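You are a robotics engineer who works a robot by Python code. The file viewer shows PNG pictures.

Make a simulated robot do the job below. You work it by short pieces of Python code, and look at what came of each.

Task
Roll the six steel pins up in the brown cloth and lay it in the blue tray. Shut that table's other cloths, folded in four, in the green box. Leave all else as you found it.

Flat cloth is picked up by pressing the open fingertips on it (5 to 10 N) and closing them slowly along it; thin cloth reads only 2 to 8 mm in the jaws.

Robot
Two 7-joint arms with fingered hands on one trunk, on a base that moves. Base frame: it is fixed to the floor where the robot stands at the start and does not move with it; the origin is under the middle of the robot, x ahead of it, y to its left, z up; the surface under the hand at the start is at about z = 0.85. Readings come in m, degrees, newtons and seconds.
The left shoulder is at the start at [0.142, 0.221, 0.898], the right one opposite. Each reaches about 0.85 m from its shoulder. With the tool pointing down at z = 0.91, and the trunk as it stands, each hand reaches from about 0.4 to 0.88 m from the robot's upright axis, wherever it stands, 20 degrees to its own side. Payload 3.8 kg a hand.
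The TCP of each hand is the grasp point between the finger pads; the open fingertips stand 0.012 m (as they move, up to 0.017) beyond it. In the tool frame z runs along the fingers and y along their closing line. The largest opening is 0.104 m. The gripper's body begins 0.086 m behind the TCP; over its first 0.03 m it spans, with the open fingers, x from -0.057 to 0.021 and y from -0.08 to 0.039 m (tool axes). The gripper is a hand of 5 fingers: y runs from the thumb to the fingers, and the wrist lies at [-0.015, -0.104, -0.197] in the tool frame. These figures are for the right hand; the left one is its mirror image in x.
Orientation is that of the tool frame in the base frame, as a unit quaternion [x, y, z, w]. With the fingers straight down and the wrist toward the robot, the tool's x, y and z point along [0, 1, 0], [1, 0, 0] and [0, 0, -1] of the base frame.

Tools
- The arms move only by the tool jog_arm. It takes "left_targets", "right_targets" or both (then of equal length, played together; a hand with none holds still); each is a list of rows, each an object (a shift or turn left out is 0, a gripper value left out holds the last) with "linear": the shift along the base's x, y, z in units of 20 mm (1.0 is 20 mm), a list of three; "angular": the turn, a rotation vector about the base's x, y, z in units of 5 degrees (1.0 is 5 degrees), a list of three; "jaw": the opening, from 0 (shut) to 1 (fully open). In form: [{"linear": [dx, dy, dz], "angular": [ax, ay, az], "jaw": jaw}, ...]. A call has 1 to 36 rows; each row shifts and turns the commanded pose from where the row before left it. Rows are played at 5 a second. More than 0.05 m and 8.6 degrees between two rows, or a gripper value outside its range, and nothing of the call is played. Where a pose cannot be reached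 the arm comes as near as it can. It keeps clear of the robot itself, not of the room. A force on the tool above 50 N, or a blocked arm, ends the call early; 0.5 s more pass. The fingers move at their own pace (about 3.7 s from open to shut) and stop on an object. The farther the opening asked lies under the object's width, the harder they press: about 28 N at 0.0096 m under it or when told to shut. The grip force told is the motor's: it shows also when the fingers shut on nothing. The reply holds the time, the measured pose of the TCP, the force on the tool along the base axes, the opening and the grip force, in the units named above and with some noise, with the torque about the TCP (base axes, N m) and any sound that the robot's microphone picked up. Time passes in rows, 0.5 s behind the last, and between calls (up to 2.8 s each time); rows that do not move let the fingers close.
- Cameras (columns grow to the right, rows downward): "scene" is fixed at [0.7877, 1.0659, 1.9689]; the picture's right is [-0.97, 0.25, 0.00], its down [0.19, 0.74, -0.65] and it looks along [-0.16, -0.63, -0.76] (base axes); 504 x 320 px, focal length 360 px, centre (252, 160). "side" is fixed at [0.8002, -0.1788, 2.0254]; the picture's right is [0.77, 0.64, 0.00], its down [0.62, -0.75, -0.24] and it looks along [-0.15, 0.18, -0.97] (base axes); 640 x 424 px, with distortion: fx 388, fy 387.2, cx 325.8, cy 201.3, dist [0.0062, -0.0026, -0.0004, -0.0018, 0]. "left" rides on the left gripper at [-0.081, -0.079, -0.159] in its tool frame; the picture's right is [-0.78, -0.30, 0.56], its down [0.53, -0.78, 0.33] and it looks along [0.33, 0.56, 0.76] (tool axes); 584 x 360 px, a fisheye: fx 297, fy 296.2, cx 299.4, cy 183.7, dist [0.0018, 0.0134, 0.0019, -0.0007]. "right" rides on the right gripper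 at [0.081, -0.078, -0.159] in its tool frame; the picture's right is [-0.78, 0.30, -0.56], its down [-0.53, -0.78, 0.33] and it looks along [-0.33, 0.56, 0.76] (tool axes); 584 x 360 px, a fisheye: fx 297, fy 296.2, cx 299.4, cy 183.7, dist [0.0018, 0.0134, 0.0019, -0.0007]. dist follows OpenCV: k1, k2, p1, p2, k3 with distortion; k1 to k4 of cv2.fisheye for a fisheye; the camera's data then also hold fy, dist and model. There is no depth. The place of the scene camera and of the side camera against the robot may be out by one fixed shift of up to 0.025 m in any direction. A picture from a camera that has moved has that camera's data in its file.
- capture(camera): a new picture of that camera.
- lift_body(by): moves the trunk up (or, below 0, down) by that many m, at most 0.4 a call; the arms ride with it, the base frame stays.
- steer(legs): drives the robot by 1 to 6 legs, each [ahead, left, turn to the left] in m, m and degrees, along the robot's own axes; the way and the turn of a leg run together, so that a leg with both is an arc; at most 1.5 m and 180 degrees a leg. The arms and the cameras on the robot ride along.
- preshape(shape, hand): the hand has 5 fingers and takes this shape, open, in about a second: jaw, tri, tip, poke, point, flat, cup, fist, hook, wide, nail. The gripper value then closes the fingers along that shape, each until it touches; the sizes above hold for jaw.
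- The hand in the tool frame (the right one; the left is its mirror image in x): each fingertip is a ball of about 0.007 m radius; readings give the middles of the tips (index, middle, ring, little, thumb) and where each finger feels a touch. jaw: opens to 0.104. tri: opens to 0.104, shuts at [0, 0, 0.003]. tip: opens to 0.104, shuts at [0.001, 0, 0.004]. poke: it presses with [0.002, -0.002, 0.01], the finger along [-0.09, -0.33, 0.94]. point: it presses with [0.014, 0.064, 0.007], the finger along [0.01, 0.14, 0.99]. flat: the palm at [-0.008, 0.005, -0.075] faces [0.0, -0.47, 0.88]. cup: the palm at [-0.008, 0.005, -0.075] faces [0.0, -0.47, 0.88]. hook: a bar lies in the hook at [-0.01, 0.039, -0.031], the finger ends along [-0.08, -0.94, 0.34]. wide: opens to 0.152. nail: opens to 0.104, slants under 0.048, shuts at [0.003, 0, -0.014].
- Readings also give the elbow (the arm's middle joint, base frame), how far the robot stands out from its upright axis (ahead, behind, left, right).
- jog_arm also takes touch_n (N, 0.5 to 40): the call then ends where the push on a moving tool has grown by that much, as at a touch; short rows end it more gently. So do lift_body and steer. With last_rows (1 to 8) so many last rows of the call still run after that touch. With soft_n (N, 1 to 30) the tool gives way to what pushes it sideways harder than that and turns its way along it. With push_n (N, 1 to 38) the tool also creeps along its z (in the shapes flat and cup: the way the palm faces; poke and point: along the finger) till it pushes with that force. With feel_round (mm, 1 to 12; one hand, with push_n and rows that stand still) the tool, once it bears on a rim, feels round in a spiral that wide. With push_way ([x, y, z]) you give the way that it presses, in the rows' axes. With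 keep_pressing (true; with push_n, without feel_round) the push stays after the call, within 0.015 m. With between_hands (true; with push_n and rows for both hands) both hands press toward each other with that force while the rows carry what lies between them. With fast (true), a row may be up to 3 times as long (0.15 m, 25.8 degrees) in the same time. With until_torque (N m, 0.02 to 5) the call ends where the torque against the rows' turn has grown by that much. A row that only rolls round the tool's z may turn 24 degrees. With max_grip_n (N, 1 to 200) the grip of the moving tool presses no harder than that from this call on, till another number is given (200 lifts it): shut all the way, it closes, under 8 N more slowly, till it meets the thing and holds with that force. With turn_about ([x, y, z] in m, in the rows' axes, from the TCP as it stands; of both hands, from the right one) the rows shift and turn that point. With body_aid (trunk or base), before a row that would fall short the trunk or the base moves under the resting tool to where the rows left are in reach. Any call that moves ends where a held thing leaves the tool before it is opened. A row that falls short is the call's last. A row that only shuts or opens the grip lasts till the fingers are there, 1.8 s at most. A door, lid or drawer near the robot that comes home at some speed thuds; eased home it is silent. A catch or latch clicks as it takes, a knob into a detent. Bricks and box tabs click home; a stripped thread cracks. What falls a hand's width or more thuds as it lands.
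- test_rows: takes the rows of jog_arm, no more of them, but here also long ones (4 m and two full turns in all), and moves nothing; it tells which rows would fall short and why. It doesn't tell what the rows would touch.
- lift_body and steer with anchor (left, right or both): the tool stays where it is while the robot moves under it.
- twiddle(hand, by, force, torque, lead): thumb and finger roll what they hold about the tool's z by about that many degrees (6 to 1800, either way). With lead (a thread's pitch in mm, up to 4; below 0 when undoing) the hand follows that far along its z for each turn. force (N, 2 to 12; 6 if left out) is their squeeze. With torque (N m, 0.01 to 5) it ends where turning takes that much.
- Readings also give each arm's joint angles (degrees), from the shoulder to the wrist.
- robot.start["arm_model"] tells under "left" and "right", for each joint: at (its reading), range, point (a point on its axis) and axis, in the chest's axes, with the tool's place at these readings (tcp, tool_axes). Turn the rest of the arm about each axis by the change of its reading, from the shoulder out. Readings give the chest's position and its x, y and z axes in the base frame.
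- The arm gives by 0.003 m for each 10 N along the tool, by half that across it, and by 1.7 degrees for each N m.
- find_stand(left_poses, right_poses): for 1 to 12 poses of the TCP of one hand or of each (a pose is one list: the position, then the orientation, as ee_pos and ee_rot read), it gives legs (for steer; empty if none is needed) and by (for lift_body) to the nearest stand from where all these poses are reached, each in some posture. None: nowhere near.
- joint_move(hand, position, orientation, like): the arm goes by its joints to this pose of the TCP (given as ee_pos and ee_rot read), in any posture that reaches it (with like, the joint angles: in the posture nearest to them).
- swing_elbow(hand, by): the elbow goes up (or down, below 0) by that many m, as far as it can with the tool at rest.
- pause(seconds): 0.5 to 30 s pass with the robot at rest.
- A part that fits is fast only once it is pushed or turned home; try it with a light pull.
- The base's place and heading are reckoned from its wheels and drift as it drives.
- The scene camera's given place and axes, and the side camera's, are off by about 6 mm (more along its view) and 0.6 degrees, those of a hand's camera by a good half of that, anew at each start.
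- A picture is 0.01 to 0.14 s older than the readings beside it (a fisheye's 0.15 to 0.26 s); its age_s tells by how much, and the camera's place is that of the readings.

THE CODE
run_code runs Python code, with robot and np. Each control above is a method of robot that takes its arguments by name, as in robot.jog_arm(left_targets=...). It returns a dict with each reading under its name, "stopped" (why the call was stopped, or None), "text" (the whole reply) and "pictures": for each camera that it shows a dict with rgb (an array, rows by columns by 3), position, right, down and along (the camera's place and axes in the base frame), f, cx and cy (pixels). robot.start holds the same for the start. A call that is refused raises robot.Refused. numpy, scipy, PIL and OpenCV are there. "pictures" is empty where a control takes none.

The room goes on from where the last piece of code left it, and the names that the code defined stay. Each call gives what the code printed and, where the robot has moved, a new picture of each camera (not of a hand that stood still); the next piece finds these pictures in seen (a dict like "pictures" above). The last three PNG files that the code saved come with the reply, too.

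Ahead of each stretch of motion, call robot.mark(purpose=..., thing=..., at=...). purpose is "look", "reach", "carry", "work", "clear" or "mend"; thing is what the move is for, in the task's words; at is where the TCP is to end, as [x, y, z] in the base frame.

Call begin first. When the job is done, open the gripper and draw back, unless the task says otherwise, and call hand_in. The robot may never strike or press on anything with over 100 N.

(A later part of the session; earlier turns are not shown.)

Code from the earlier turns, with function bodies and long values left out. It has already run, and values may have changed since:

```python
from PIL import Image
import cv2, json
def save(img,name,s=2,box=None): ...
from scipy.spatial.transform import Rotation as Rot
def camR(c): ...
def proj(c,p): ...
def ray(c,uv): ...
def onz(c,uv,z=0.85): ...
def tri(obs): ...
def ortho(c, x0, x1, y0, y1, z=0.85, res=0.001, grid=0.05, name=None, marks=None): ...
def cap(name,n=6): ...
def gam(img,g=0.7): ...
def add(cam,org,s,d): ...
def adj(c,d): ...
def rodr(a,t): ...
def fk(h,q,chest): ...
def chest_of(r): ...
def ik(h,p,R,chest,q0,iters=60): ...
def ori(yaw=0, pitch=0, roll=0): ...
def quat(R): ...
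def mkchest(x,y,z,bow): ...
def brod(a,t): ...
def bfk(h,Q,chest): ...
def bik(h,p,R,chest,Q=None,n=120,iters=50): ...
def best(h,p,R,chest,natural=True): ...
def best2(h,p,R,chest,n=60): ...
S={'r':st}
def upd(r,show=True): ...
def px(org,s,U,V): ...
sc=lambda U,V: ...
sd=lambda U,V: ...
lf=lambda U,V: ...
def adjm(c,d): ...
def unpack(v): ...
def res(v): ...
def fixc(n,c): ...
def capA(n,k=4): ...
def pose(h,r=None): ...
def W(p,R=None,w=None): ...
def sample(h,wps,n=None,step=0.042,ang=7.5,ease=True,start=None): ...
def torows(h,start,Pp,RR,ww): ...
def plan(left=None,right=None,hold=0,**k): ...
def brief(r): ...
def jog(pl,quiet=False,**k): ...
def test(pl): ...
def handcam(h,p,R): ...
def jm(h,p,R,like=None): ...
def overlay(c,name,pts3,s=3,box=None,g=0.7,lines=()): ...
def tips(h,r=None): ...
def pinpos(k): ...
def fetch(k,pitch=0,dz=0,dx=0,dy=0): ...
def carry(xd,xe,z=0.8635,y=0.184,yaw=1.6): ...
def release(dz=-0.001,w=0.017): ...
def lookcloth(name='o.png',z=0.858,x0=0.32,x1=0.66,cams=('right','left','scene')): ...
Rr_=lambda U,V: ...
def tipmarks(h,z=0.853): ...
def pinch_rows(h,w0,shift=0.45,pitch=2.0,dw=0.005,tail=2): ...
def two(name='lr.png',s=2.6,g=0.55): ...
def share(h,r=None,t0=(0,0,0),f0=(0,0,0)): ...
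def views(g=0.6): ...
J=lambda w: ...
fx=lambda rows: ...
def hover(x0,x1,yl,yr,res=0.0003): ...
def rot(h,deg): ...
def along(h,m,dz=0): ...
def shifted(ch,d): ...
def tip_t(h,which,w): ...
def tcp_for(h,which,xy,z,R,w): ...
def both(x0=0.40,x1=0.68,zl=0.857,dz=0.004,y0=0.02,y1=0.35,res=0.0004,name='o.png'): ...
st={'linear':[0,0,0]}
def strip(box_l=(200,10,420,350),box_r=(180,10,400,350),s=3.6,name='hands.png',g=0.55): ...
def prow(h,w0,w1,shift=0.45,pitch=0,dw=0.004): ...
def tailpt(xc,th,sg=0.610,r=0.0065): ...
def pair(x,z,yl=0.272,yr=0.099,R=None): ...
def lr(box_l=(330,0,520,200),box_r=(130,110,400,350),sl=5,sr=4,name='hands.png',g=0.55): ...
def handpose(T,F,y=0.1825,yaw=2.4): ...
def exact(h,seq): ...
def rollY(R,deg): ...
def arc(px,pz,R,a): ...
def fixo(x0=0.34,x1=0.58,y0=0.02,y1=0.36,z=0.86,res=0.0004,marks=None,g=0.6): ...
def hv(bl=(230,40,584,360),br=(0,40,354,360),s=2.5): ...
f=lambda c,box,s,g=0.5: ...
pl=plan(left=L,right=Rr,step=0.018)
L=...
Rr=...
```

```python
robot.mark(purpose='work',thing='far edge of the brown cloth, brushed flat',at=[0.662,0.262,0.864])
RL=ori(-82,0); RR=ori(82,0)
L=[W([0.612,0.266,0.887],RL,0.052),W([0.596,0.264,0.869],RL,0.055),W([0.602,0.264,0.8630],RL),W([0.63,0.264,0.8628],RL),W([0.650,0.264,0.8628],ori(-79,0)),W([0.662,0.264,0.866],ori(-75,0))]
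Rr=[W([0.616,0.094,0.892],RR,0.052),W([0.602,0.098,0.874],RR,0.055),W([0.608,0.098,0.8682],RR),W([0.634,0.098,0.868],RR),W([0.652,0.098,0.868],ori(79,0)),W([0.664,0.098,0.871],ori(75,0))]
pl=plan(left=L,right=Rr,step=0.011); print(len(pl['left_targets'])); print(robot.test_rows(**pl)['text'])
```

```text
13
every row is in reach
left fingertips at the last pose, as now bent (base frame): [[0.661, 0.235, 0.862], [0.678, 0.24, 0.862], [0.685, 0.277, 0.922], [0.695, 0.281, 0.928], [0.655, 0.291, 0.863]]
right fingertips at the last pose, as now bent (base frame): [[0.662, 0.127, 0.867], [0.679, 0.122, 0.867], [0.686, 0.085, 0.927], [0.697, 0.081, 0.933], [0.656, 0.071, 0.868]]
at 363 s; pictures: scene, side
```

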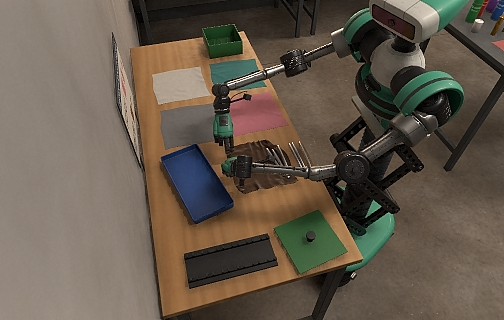

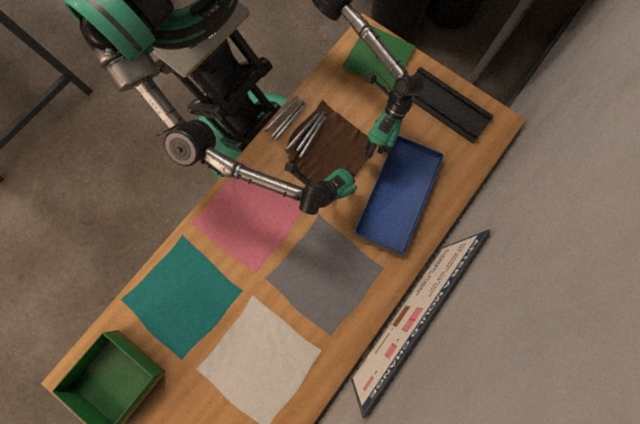

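```python
jog(pl); both(0.40,0.72,zl=0.852,res=0.00045); hv((200,0,584,360),(0,0,384,360),2.2)
```

```text
t=365.8 stopped=None
 left pos [0.6621 0.2634 0.8667] F [0.5, -0.1, 0.4] w 0.0543 g 0.0 q [ 62   9 -40  34  72 -69 -69] el [0.33 0.43 1.12]
 right pos [0.6642 0.0983 0.8713] F [0.5, 0.0, 0.1] w 0.0546 g 0.1 q [ 63   9 -43  33  76 -69 -69] el [ 0.33 -0.06  1.12]
  | left joints allow a turn about the tool's z of: [0.0, -140.0]
  | right joints allow a turn about the tool's z of: [140.0, 0.0]
at 366 s; pictures: scene, right, left, side, o.png, hands.png
```

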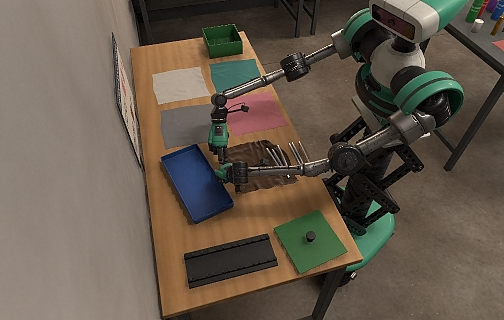

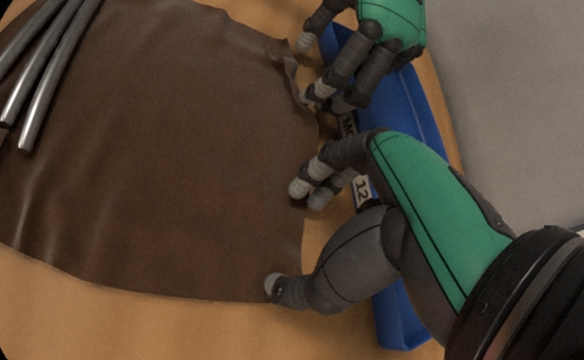

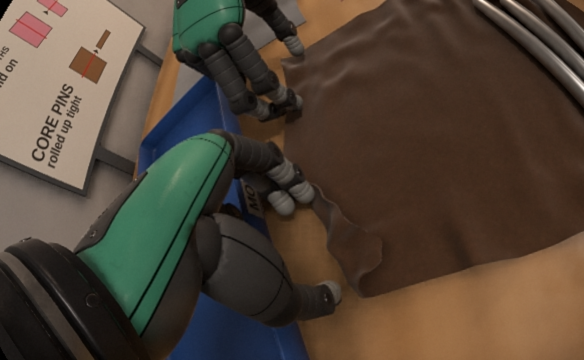

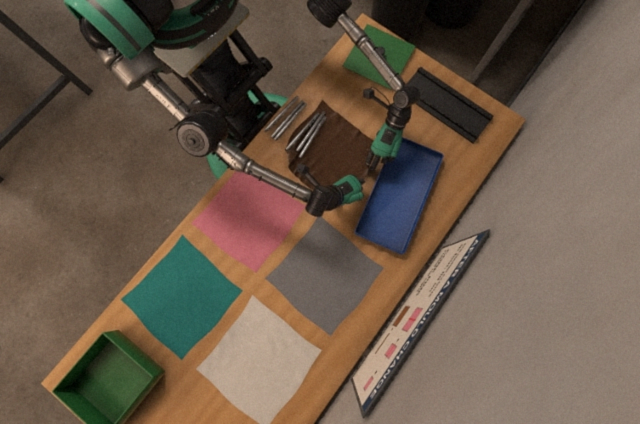

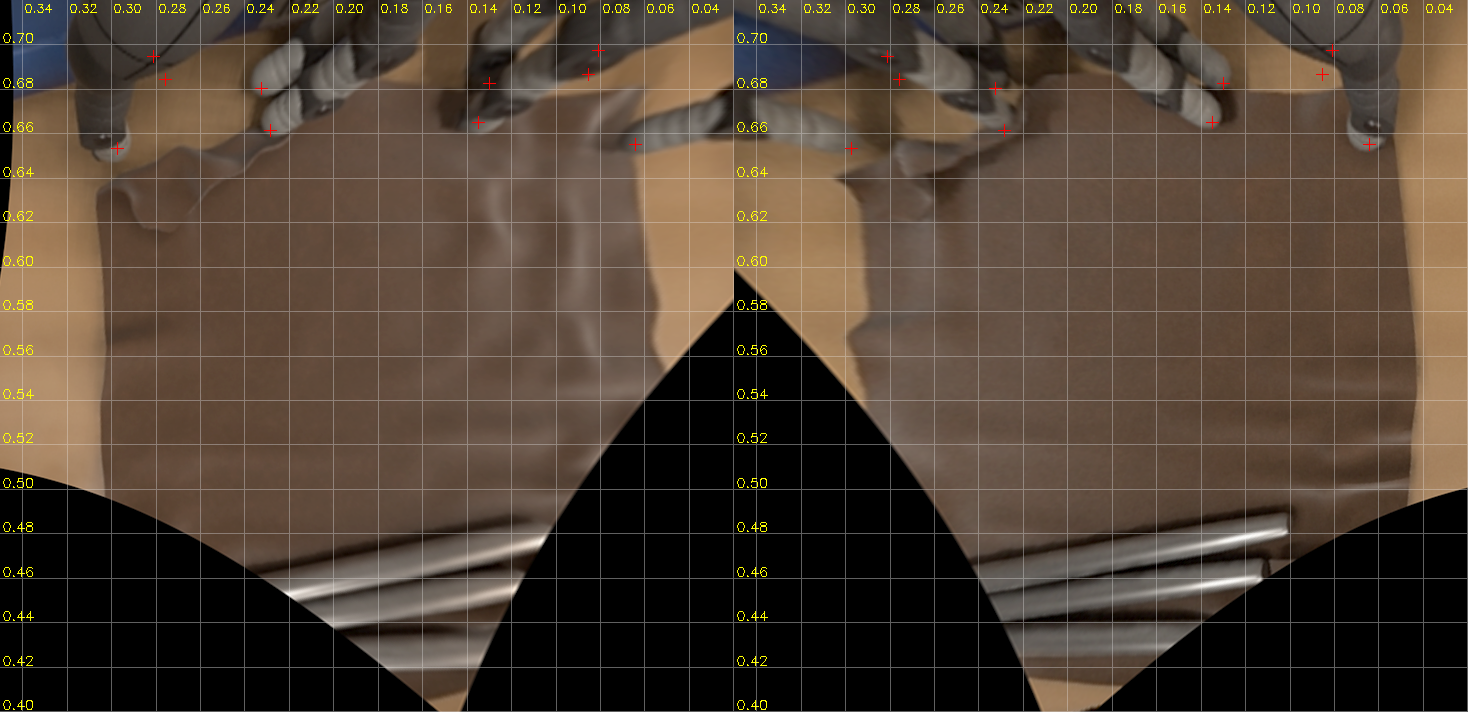

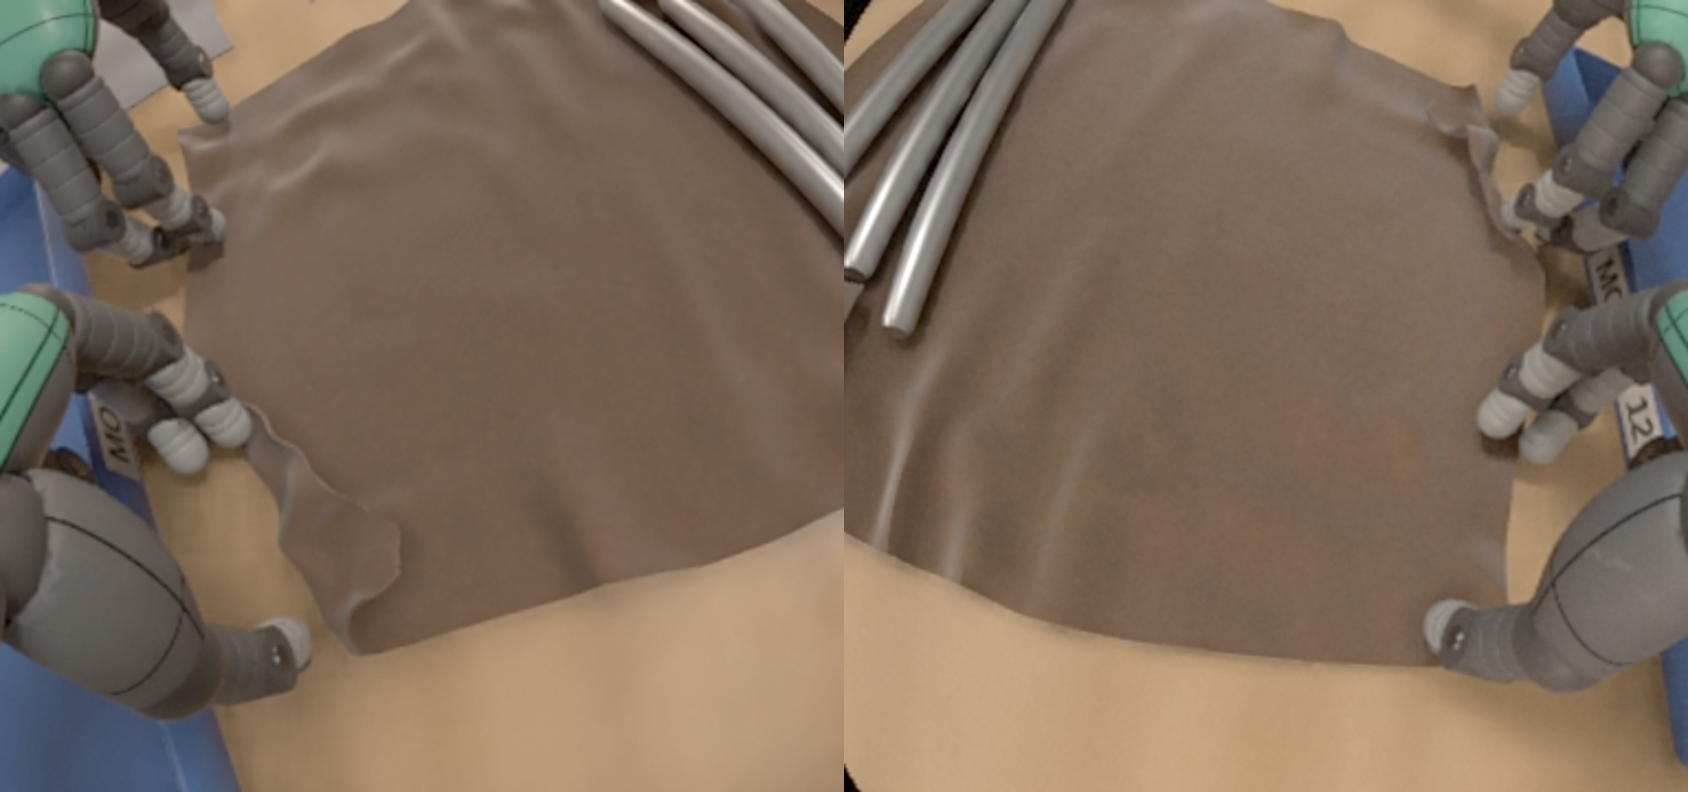

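```python
RL=ori(-78,0)
L=[W([0.645,0.272,0.884],RL,0.042),W([0.608,0.274,0.880],RL,0.028),W([0.596,0.274,0.866],RL,0.025),W([0.603,0.275,0.8616],RL),W([0.63,0.282,0.8614],RL),W([0.652,0.289,0.8616],RL),W([0.660,0.291,0.868],RL),W([0.655,0.292,0.895],RL)]
Rr=[W([0.655,0.09,0.895],ori(72),0.045),W([0.60,0.07,0.925],ori(50),0.03),W([0.52,0.06,0.93],ori(20),0.025)]
pl=plan(left=L,right=Rr,step=0.011); print(len(pl['left_targets'])); jog(pl); both(0.40,0.72,zl=0.852,res=0.00045)
```

```text
18
t=369.9 stopped=None
 left pos [0.6557 0.2931 0.8943] F [0.3, -0.3, 0.5] w 0.0262 g 0.1 q [ 61  15 -40  43  74 -75 -69] el [0.32 0.46 1.11]
 right pos [0.5199 0.0598 0.9299] F [0.5, 0.3, -0.3] w 0.0248 g 0.1 q [ 33  42 -43 116  34 -73  31] el [ 0.2  -0.22  1.06]
  | left joints allow a turn about the tool's z of: [10.0, -160.0]
  | right joints allow a turn about the tool's z of: [60.0, -200.0]
at 370 s; pictures: scene, right, left, side, o.png
```

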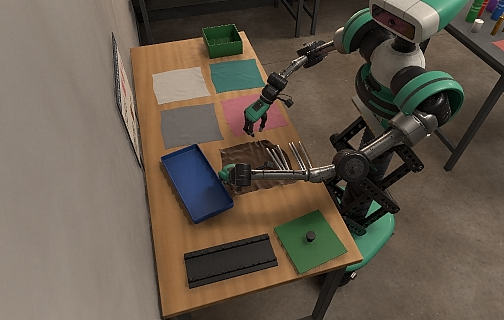

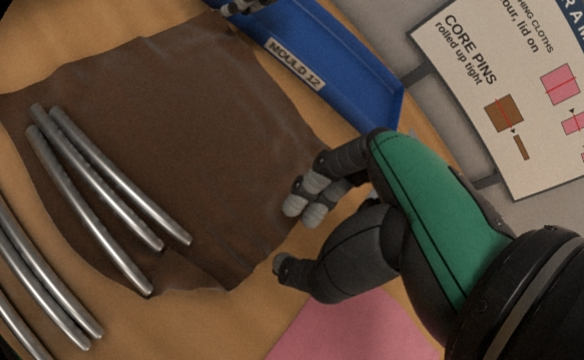

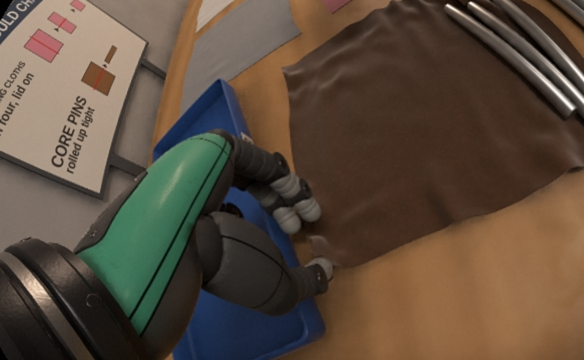

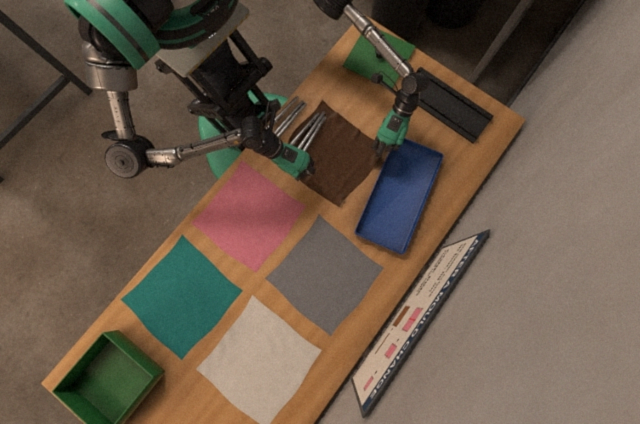

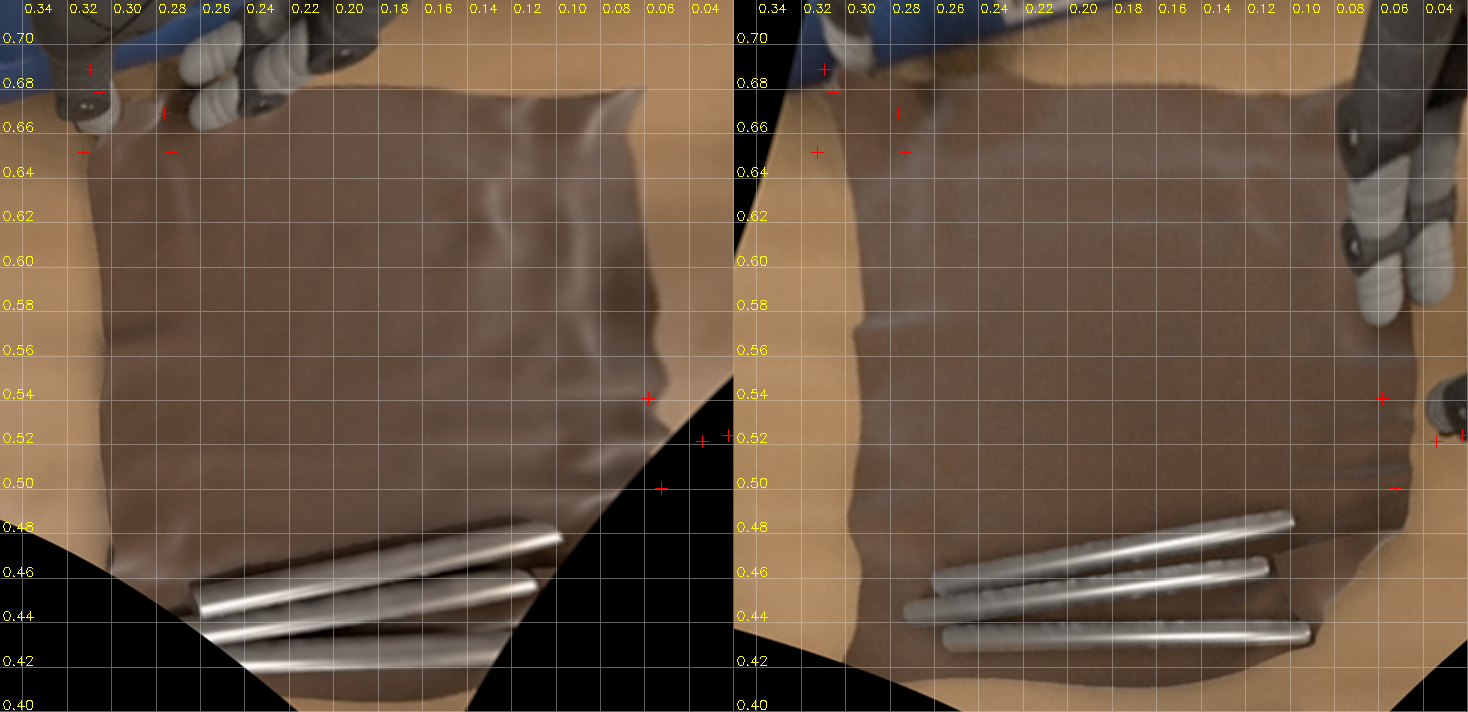

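```python
RT={'left':ori(-90,25),'right':ori(90,25)}; WT=0.035
def thumb_tcp(h,t,R=None,w=WT):
    R=RT[h] if R is None else R
    return np.array(t,float)-R@np.array([0,-(w/2+0.008),0.003])
ch=chest_of(S['r'])
for x in (0.335,0.38,0.45,0.53):
    print(x,best('left',thumb_tcp('left',[x,0.268,0.858]),RT['left'],ch),best('right',thumb_tcp('right',[x,0.09,0.862]),RT['right'],ch))
pl=plan(left=[W([0.62,0.29,0.915],ori(-82,5),0.03),W(thumb_tcp('left',[0.451,0.280,0.890]),RT['left'],WT)],right=[W([0.505,0.08,0.925],ori(55,12),0.03),W(thumb_tcp('right',[0.487,0.085,0.893]),RT['right'],WT)],step=0.02,ang=7.5)
print(len(pl['left_targets'])); print(robot.test_rows(**pl)['text'])
```

```text
0.335 (array([ 59.,  67., -98., 118., 137., -27., -94.]), 26, array([0.18, 0.66, 1.17])) (array([ 43.,  68., -79., 118., 126., -32., -86.]), 26, array([ 0.16, -0.3 ,  1.14]))
0.38 (array([ 36.,  60., -66., 110., 121., -40., -81.]), 34, array([0.17, 0.64, 1.11])) (array([ 21.,  55., -47., 110., 110., -48., -76.]), 34, array([ 0.14, -0.27,  1.08]))
0.45 (array([ 29.,  45., -46.,  95., 109., -57., -77.]), 49, array([0.19, 0.59, 1.06])) (array([ 30.,  46., -47.,  95., 111., -56., -78.]), 49, array([ 0.19, -0.23,  1.06]))
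0.53 (array([ 62.,  41., -84.,  73., -39.,  51.,  86.]), 63, array([0.28, 0.57, 1.13])) (array([ 55.,  40., -72.,  73., -49.,  55.,  91.]), 60, array([ 0.26, -0.21,  1.11]))
13
every row is in reach
left fingertips at the last pose, as now bent (base frame): [[0.442, 0.239, 0.908], [0.459, 0.239, 0.909], [0.475, 0.287, 0.951], [0.486, 0.291, 0.956], [0.45, 0.274, 0.892]]
right fingertips at the last pose, as now bent (base frame): [[0.479, 0.126, 0.911], [0.496, 0.126, 0.911], [0.512, 0.077, 0.954], [0.524, 0.074, 0.96], [0.487, 0.089, 0.895]]
at 370 s; pictures: scene, side
```

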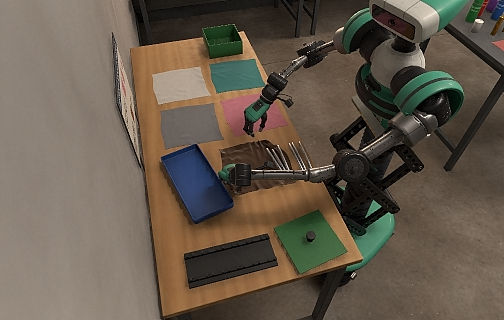

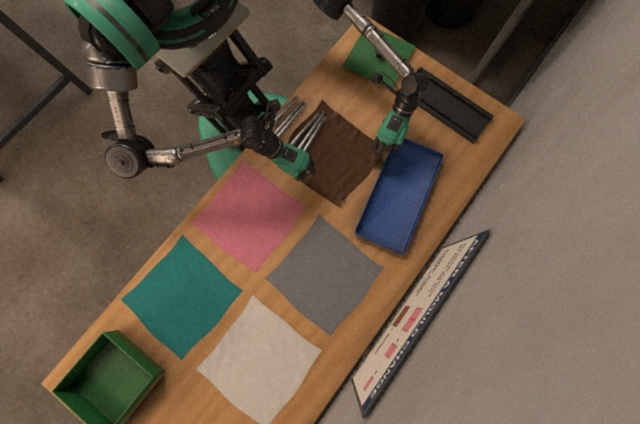

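```python
brief(S['r'])
fixo(0.28,0.75,-0.02,0.38,0.858,0.0006)
```

```text
t=369.9 stopped=None
 left pos [0.6557 0.2931 0.8943] F [0.3, -0.3, 0.5] w 0.0262 g 0.1 q [ 61  15 -40  43  74 -75 -69] el [0.32 0.46 1.11]
 right pos [0.5199 0.0598 0.9299] F [0.5, 0.3, -0.3] w 0.0248 g 0.1 q [ 33  42 -43 116  34 -73  31] el [ 0.2  -0.22  1.06]
  | left joints allow a turn about the tool's z of: [10.0, -160.0]
  | right joints allow a turn about the tool's z of: [60.0, -200.0]
at 370 s; pictures: fo.png
```

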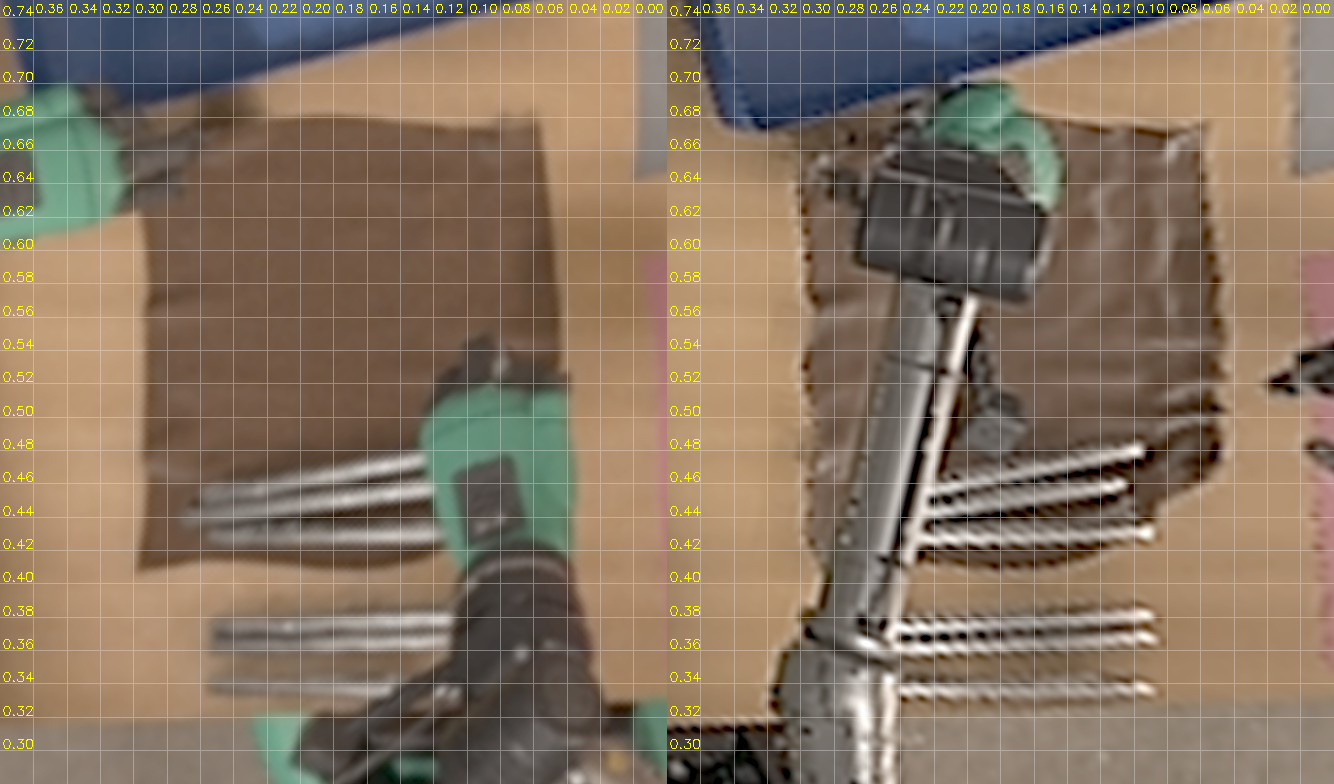

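```python
print({k:len(v) for k,v in pl.items()})
for h in ('left','right'):
    p,R=pose(h)
    for i,row in enumerate(pl[h+'_targets']):
        p=p+np.array(row.get('linear',[0,0,0]))*0.02
        R=Rot.from_rotvec(np.radians(5)*np.array(row.get('angular',[0,0,0]))).as_matrix()@R
        if i%4==0 or i==len(pl[h+'_targets'])-1: print(h,i,p.round(3),(p+R@np.array([0,-(WT/2+0.008),0.003])).round(3),row.get('jaw'))
test(pl)
```

```text
{'left_targets': 13, 'right_targets': 13}
left 0 [0.647 0.293 0.901] [0.642 0.317 0.897] 0.2884615384615385
left 4 [0.581 0.285 0.915] [0.578 0.309 0.907] 0.33653846153846156
left 8 [0.509 0.272 0.911] [0.508 0.295 0.901] 0.33653846153846156
left 12 [0.451 0.258 0.903] [0.451 0.28  0.89 ] 0.33653846153846156
right 0 [0.519 0.061 0.93 ] [0.495 0.051 0.926] 0.2884615384615385
right 4 [0.508 0.075 0.927] [0.492 0.057 0.919] 0.2884615384615385
right 8 [0.497 0.092 0.918] [0.489 0.07  0.908] 0.33653846153846156
right 12 [0.487 0.107 0.906] [0.487 0.085 0.893] 0.33653846153846156
every row is in reach
left fingertips at the last pose, as now bent (base frame): [[0.442, 0.239, 0.908], [0.459, 0.239, 0.909], [0.475, 0.287, 0.951], [0.486, 0.291, 0.956], [0.45, 0.274, 0.892]]
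right fingertips at the last pose, as now bent (base frame): [[0.479, 0.126, 0.911], [0.496, 0.126, 0.911], [0.512, 0.077, 0.954], [0.524, 0.074, 0.96], [0.487, 0.089, 0.895]]
at 370 s; pictures: scene, side
```

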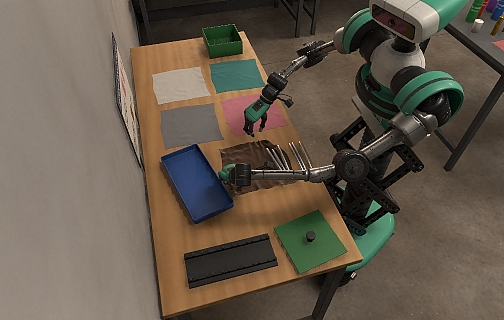

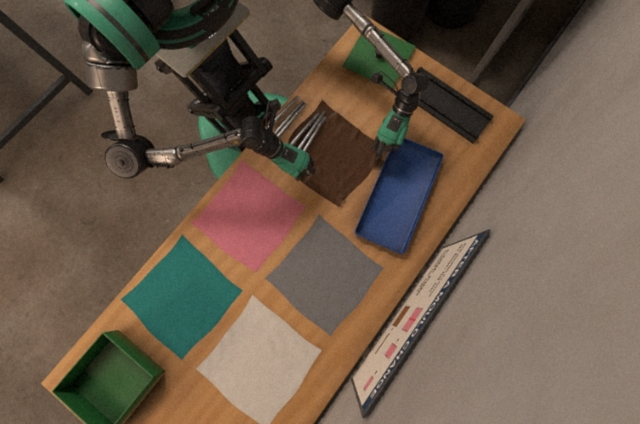

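```python
robot.mark(purpose='mend',thing='steel pin (take it by its ends to lay it back on the cloth)',at=[0.451,0.258,0.903])
r=jog(pl)
print(tips('left'),tips('right'))
cl,cr=both(0.38,0.54,zl=0.859,dz=0.004,y0=0.04,y1=0.32,res=0.0003)
hv()
```

```text
t=372.9 stopped=None
 left pos [0.4505 0.2576 0.904 ] F [0.3, 0.0, 0.1] w 0.0354 g 0.0 q [ 19  36 -25  99  96 -71 -70] el [0.16 0.56 1.02]
 right pos [0.4867 0.107  0.9071] F [0.5, 0.0, -0.2] w 0.0342 g 0.1 q [ 33  40 -41  90 107 -65 -74] el [ 0.21 -0.21  1.06]
  | left joints allow a turn about the tool's z of: [130.0, -160.0]
  | right joints allow a turn about the tool's z of: [160.0, -120.0]
[[0.441  0.2331 0.9106]
 [0.4601 0.234  0.9112]
 [0.4751 0.2875 0.9509]
 [0.4861 0.2916 0.9564]
 [0.4505 0.2794 0.8906]] [[0.4778 0.1302 0.9133]
 [0.4951 0.1313 0.9139]
 [0.512  0.0774 0.9545]
 [0.5243 0.0732 0.9594]
 [0.4878 0.0855 0.8942]]
at 373 s; pictures: scene, right, left, side, o.png, hands.png
```

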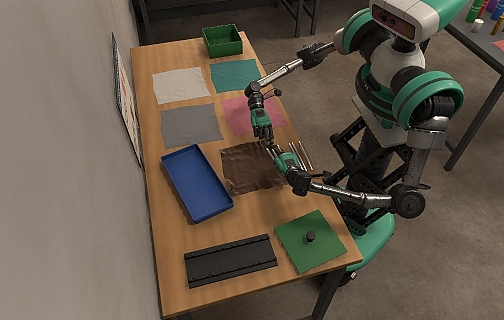

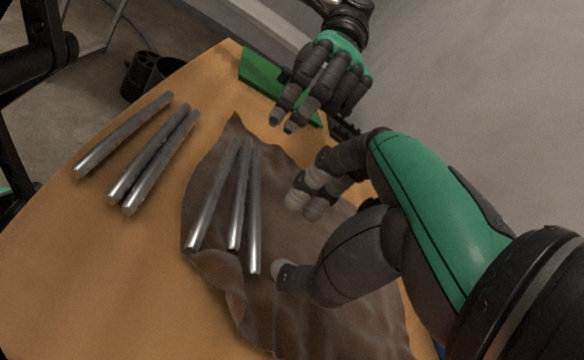

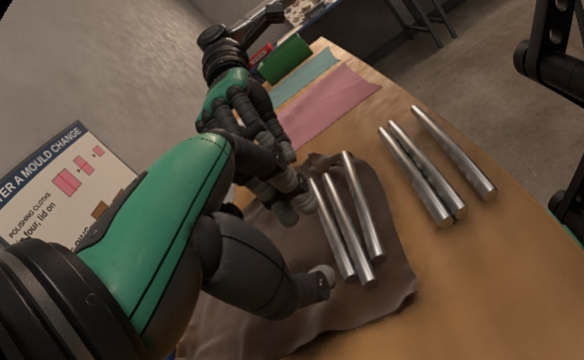

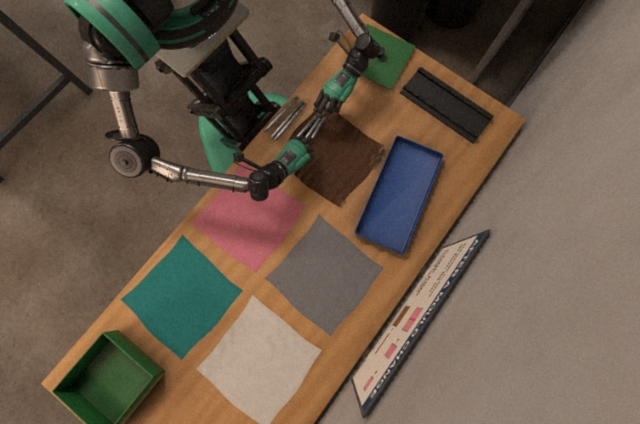

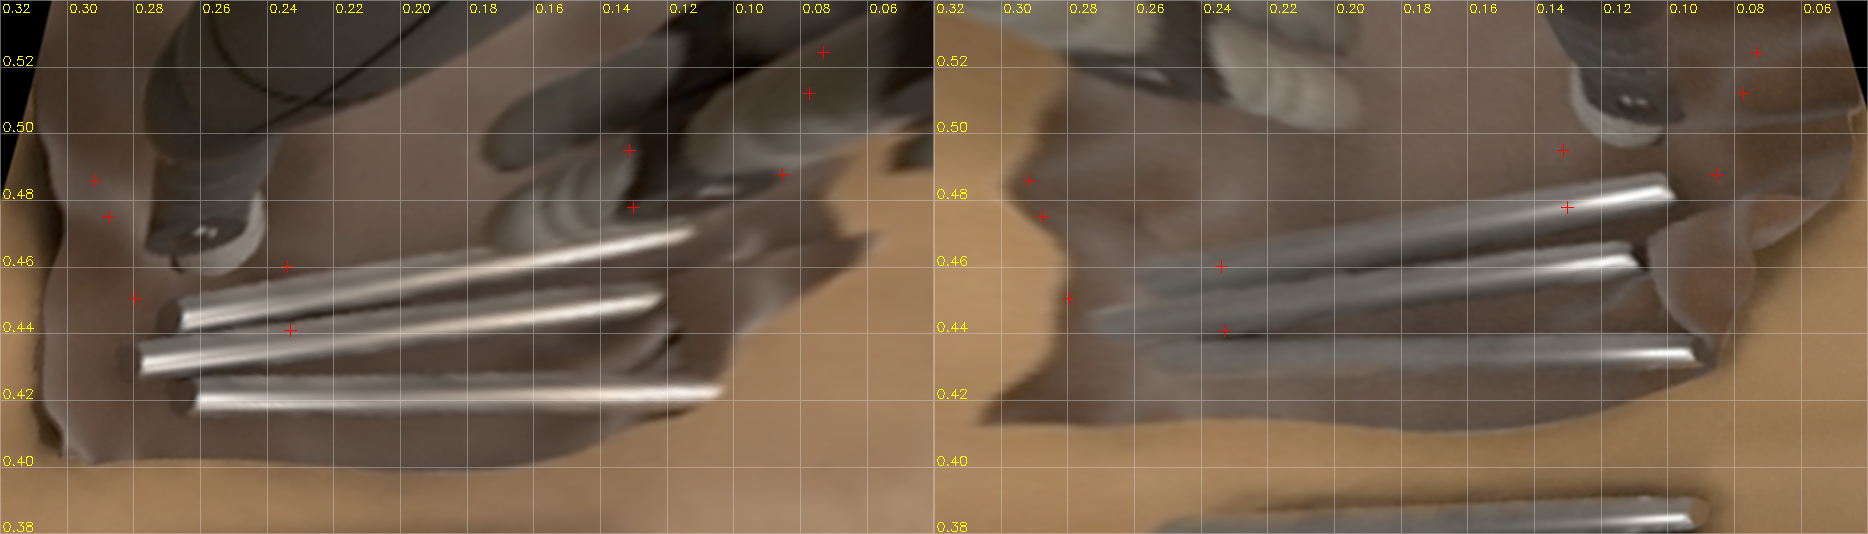

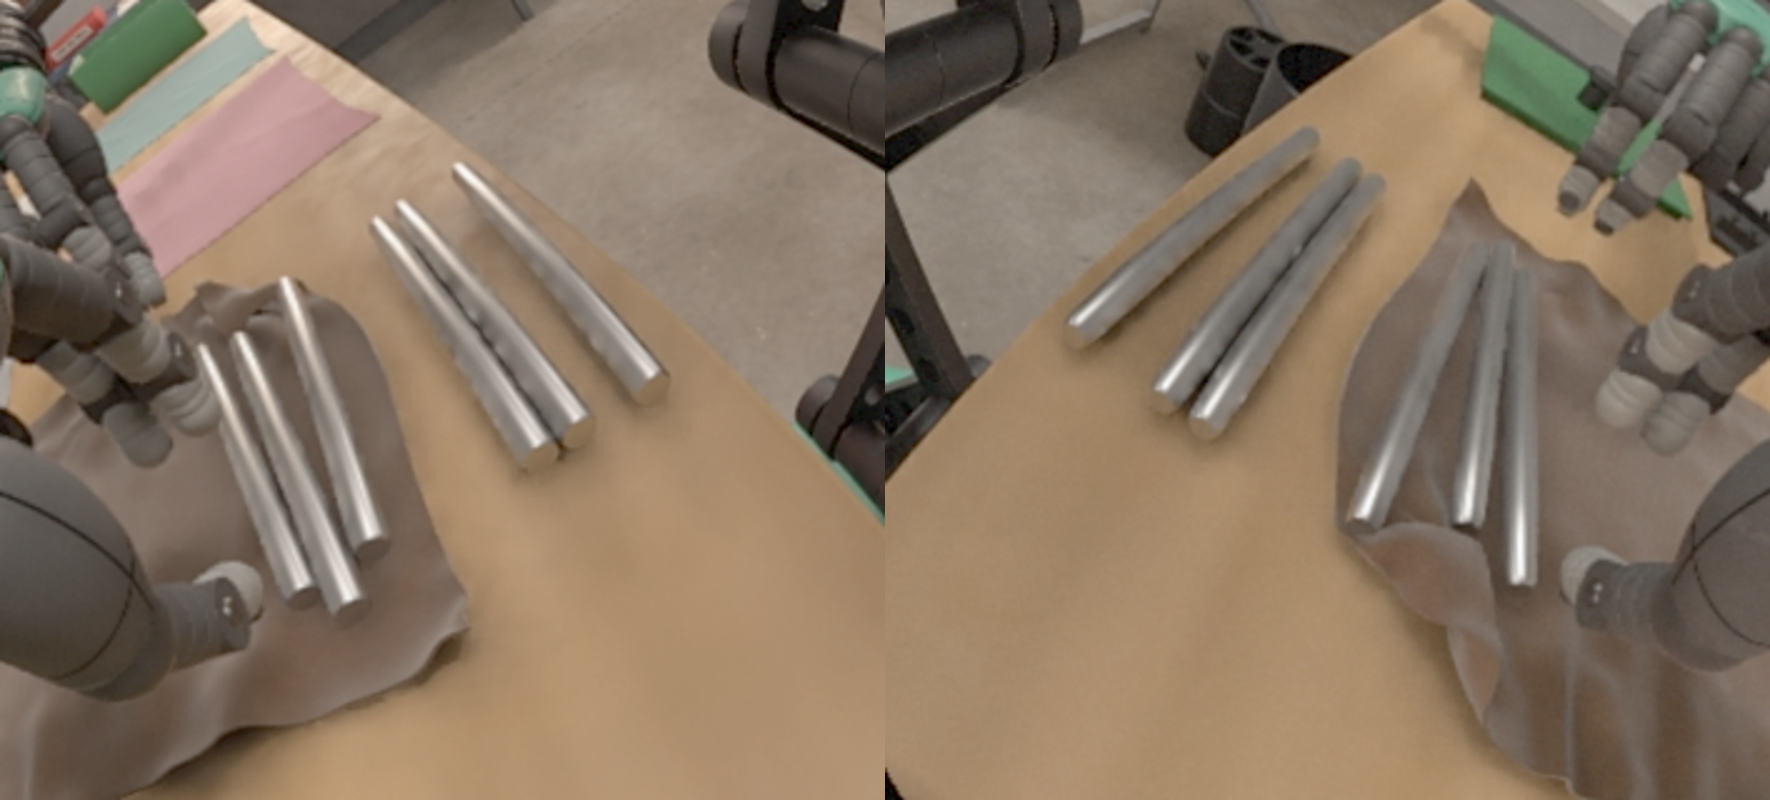

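```python
def circ(c,p,r=0.007,n=40):
    d=np.array(p)-c['position']; d/=np.linalg.norm(d); a=np.cross(d,[0,0,1]); a/=np.linalg.norm(a); b=np.cross(d,a)
    t=np.linspace(0,2*np.pi,n); return proj(c,np.array(p)+r*(np.outer(np.cos(t),a)+np.outer(np.sin(t),b)))
def disc(c,p,ax,r=0.006,n=40):
    d=np.array(ax,float); d/=np.linalg.norm(d); a=np.cross(d,[0,0,1]); a/=np.linalg.norm(a); b=np.cross(d,a)
    t=np.linspace(0,2*np.pi,n); return proj(c,np.array(p)+r*(np.outer(np.cos(t),a)+np.outer(np.sin(t),b)))
def zoom(c,box,s,curves=(),g=0.55):
    im=np.array(Image.fromarray(gam(c['rgb'],g)).crop(box).resize((int((box[2]-box[0])*s),int((box[3]-box[1])*s)),Image.BICUBIC))
    for cv in curves:
        q=((np.array(cv)-[box[0],box[1]]+0.5)*s-0.5)
        cv2.polylines(im,[np.round(q*8).astype(np.int32)],False,(255,0,0),1,cv2.LINE_AA,3)
    return im
def tz(h,c,extra=(),half=(70,60),s=6,cen=None):
    t=tips(h)[4]; uv=proj(c,t if cen is None else np.array(cen)); box=(int(uv[0]-half[0]),int(uv[1]-half[1]),int(uv[0]-half[0])+2*half[0],int(uv[1]-half[1])+2*half[1])
    return zoom(c,box,s,[circ(c,x) for x in tips(h)[[0,1,4]]]+list(extra)),box
a,ba=tz('left',cl,[disc(cl,[0.4445,0.2685,0.859],[0.16,-1,0])]); b,bb=tz('right',cr,[disc(cr,[0.4835,0.0985,0.863],[0.16,-1,0])])
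Image.fromarray(np.hstack([a,b])).save('z.png'); print(ba,bb,cl['position'],cr['position'])
```

```text
(249, 213, 389, 333) (213, 210, 353, 330) [0.3701 0.3954 1.0163] [ 0.4082 -0.032   1.0172]
at 373 s; pictures: z.png
```

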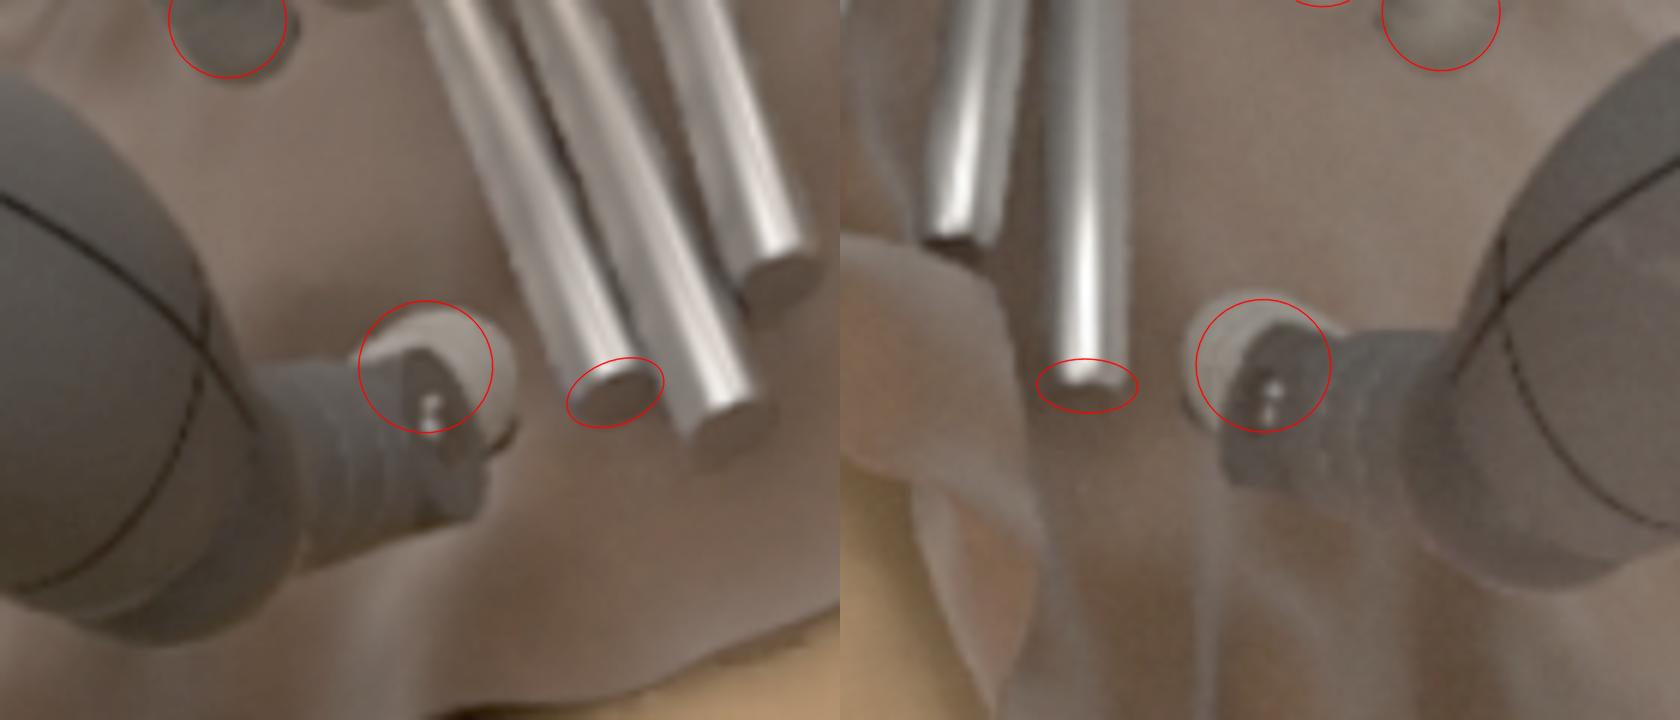

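```python
def thumb_off(h):
    return np.array(S['r'][h+'_fingertips'])[4]
def TT(h,t,R=None):
    R=RT[h] if R is None else R
    return np.array(t,float)-R@TO[h]
TO={h:thumb_off(h) for h in ('left','right')}; print(TO)
Z={h:(np.array(S['r'][h+'_ft_torque']),np.array(S['r'][h+'_force'])) for h in ('left','right')}
tl=np.array([0.4465,0.2800,0.8600]); tr=np.array([0.486,0.0872,0.8632])
pl=plan(left=[W(TT('left',tl+[0,0,0.012]),RT['left']),W(TT('left',tl))],right=[W(TT('right',tr+[0,0,0.012]),RT['right']),W(TT('right',tr))],step=0.010)
r=jog(pl,touch_n=3)
print(tips('left')[4],tips('right')[4])
cl=capA('left',4); cr=capA('right',4)
a,ba=tz('left',cl); b,bb=tz('right',cr); Image.fromarray(np.hstack([a,b])).save('z.png')
```

```text
{'left': array([ 0.    , -0.0254,  0.003 ]), 'right': array([-0.0011, -0.0249,  0.0026])}
t=374.8 stopped=None
 left pos [0.4466 0.2581 0.8737] F [0.1, -0.2, 0.3] w 0.0354 g 0.0 q [ 17  35 -26  96  96 -70 -75] el [0.16 0.56 1.01]
 right pos [0.4851 0.1086 0.8761] F [1.1, 0.4, 0.8] w 0.0343 g 0.1 q [ 32  38 -41  86 106 -64 -78] el [ 0.2  -0.21  1.05]
  | left joints allow a turn about the tool's z of: [130.0, -170.0]
  | right joints allow a turn about the tool's z of: [170.0, -120.0]
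[0.4465 0.2799 0.8603] [0.4845 0.087  0.8631]
at 375 s; pictures: scene, right, left, side, z.png
```

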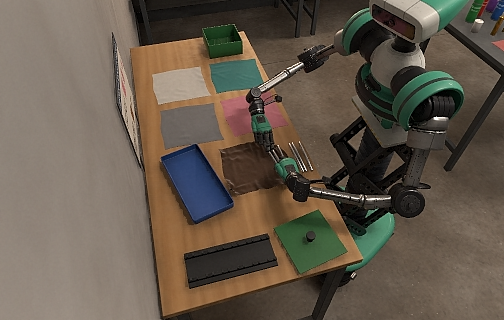

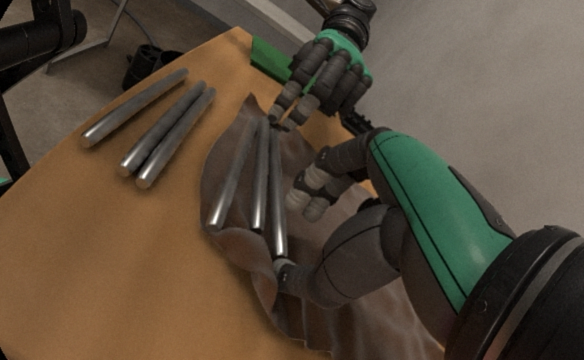

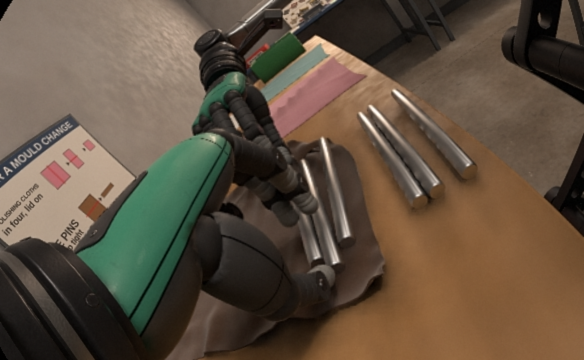

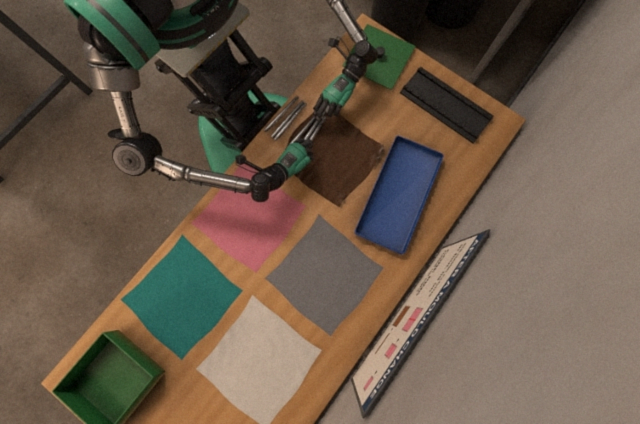

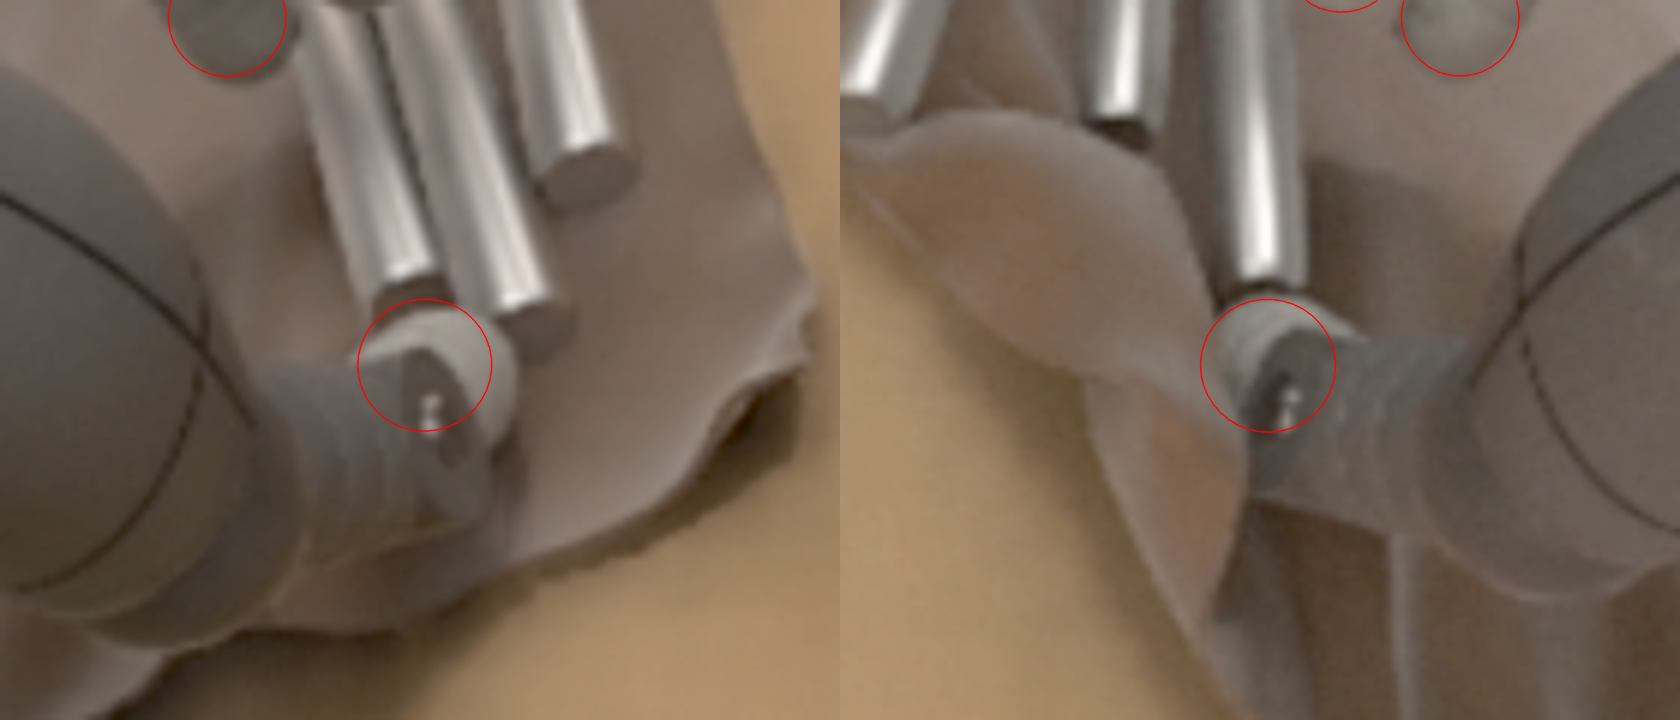

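```python
robot.mark(purpose='carry',thing='steel pin (onto its place on the brown cloth)',at=[0.523,0.245,0.874])
r=jog(dict(left_targets=[st]*5,right_targets=[st]*5),push_n=5,between_hands=True)
print(tips('left')[4],tips('right')[4],np.linalg.norm(tips('left')[4]-tips('right')[4]))
cl=capA('left',4); cr=capA('right',4)
a,ba=tz('left',cl); b,bb=tz('right',cr); Image.fromarray(np.hstack([a,b])).save('z.png')
```

```text
t=376.3 stopped=None
 left pos [0.4484 0.2506 0.8737] F [0.2, -0.1, 0.3] w 0.0355 g 0.1 q [ 18  34 -27  95  95 -70 -74] el [0.16 0.55 1.01]
 right pos [0.4828 0.1158 0.8769] F [0.9, -0.8, 3.1] w 0.0331 g 0.0 q [ 32  38 -42  87 105 -63 -77] el [ 0.2  -0.21  1.05]
  | left_mean force: [0.33, 0.04, 0.22]
  | right_mean force: [0.88, -0.4, 2.05]
  | right_touch: [-, -, -, -, [0.0023, -0.0256, 0.0097]]
  | left joints allow a turn about the tool's z of: [130.0, -150.0]
  | right joints allow a turn about the tool's z of: [210.0, -120.0]
[0.4483 0.2724 0.8603] [0.4829 0.0944 0.8621] 0.18127124275056133
at 376 s; pictures: scene, right, left, side, z.png
```

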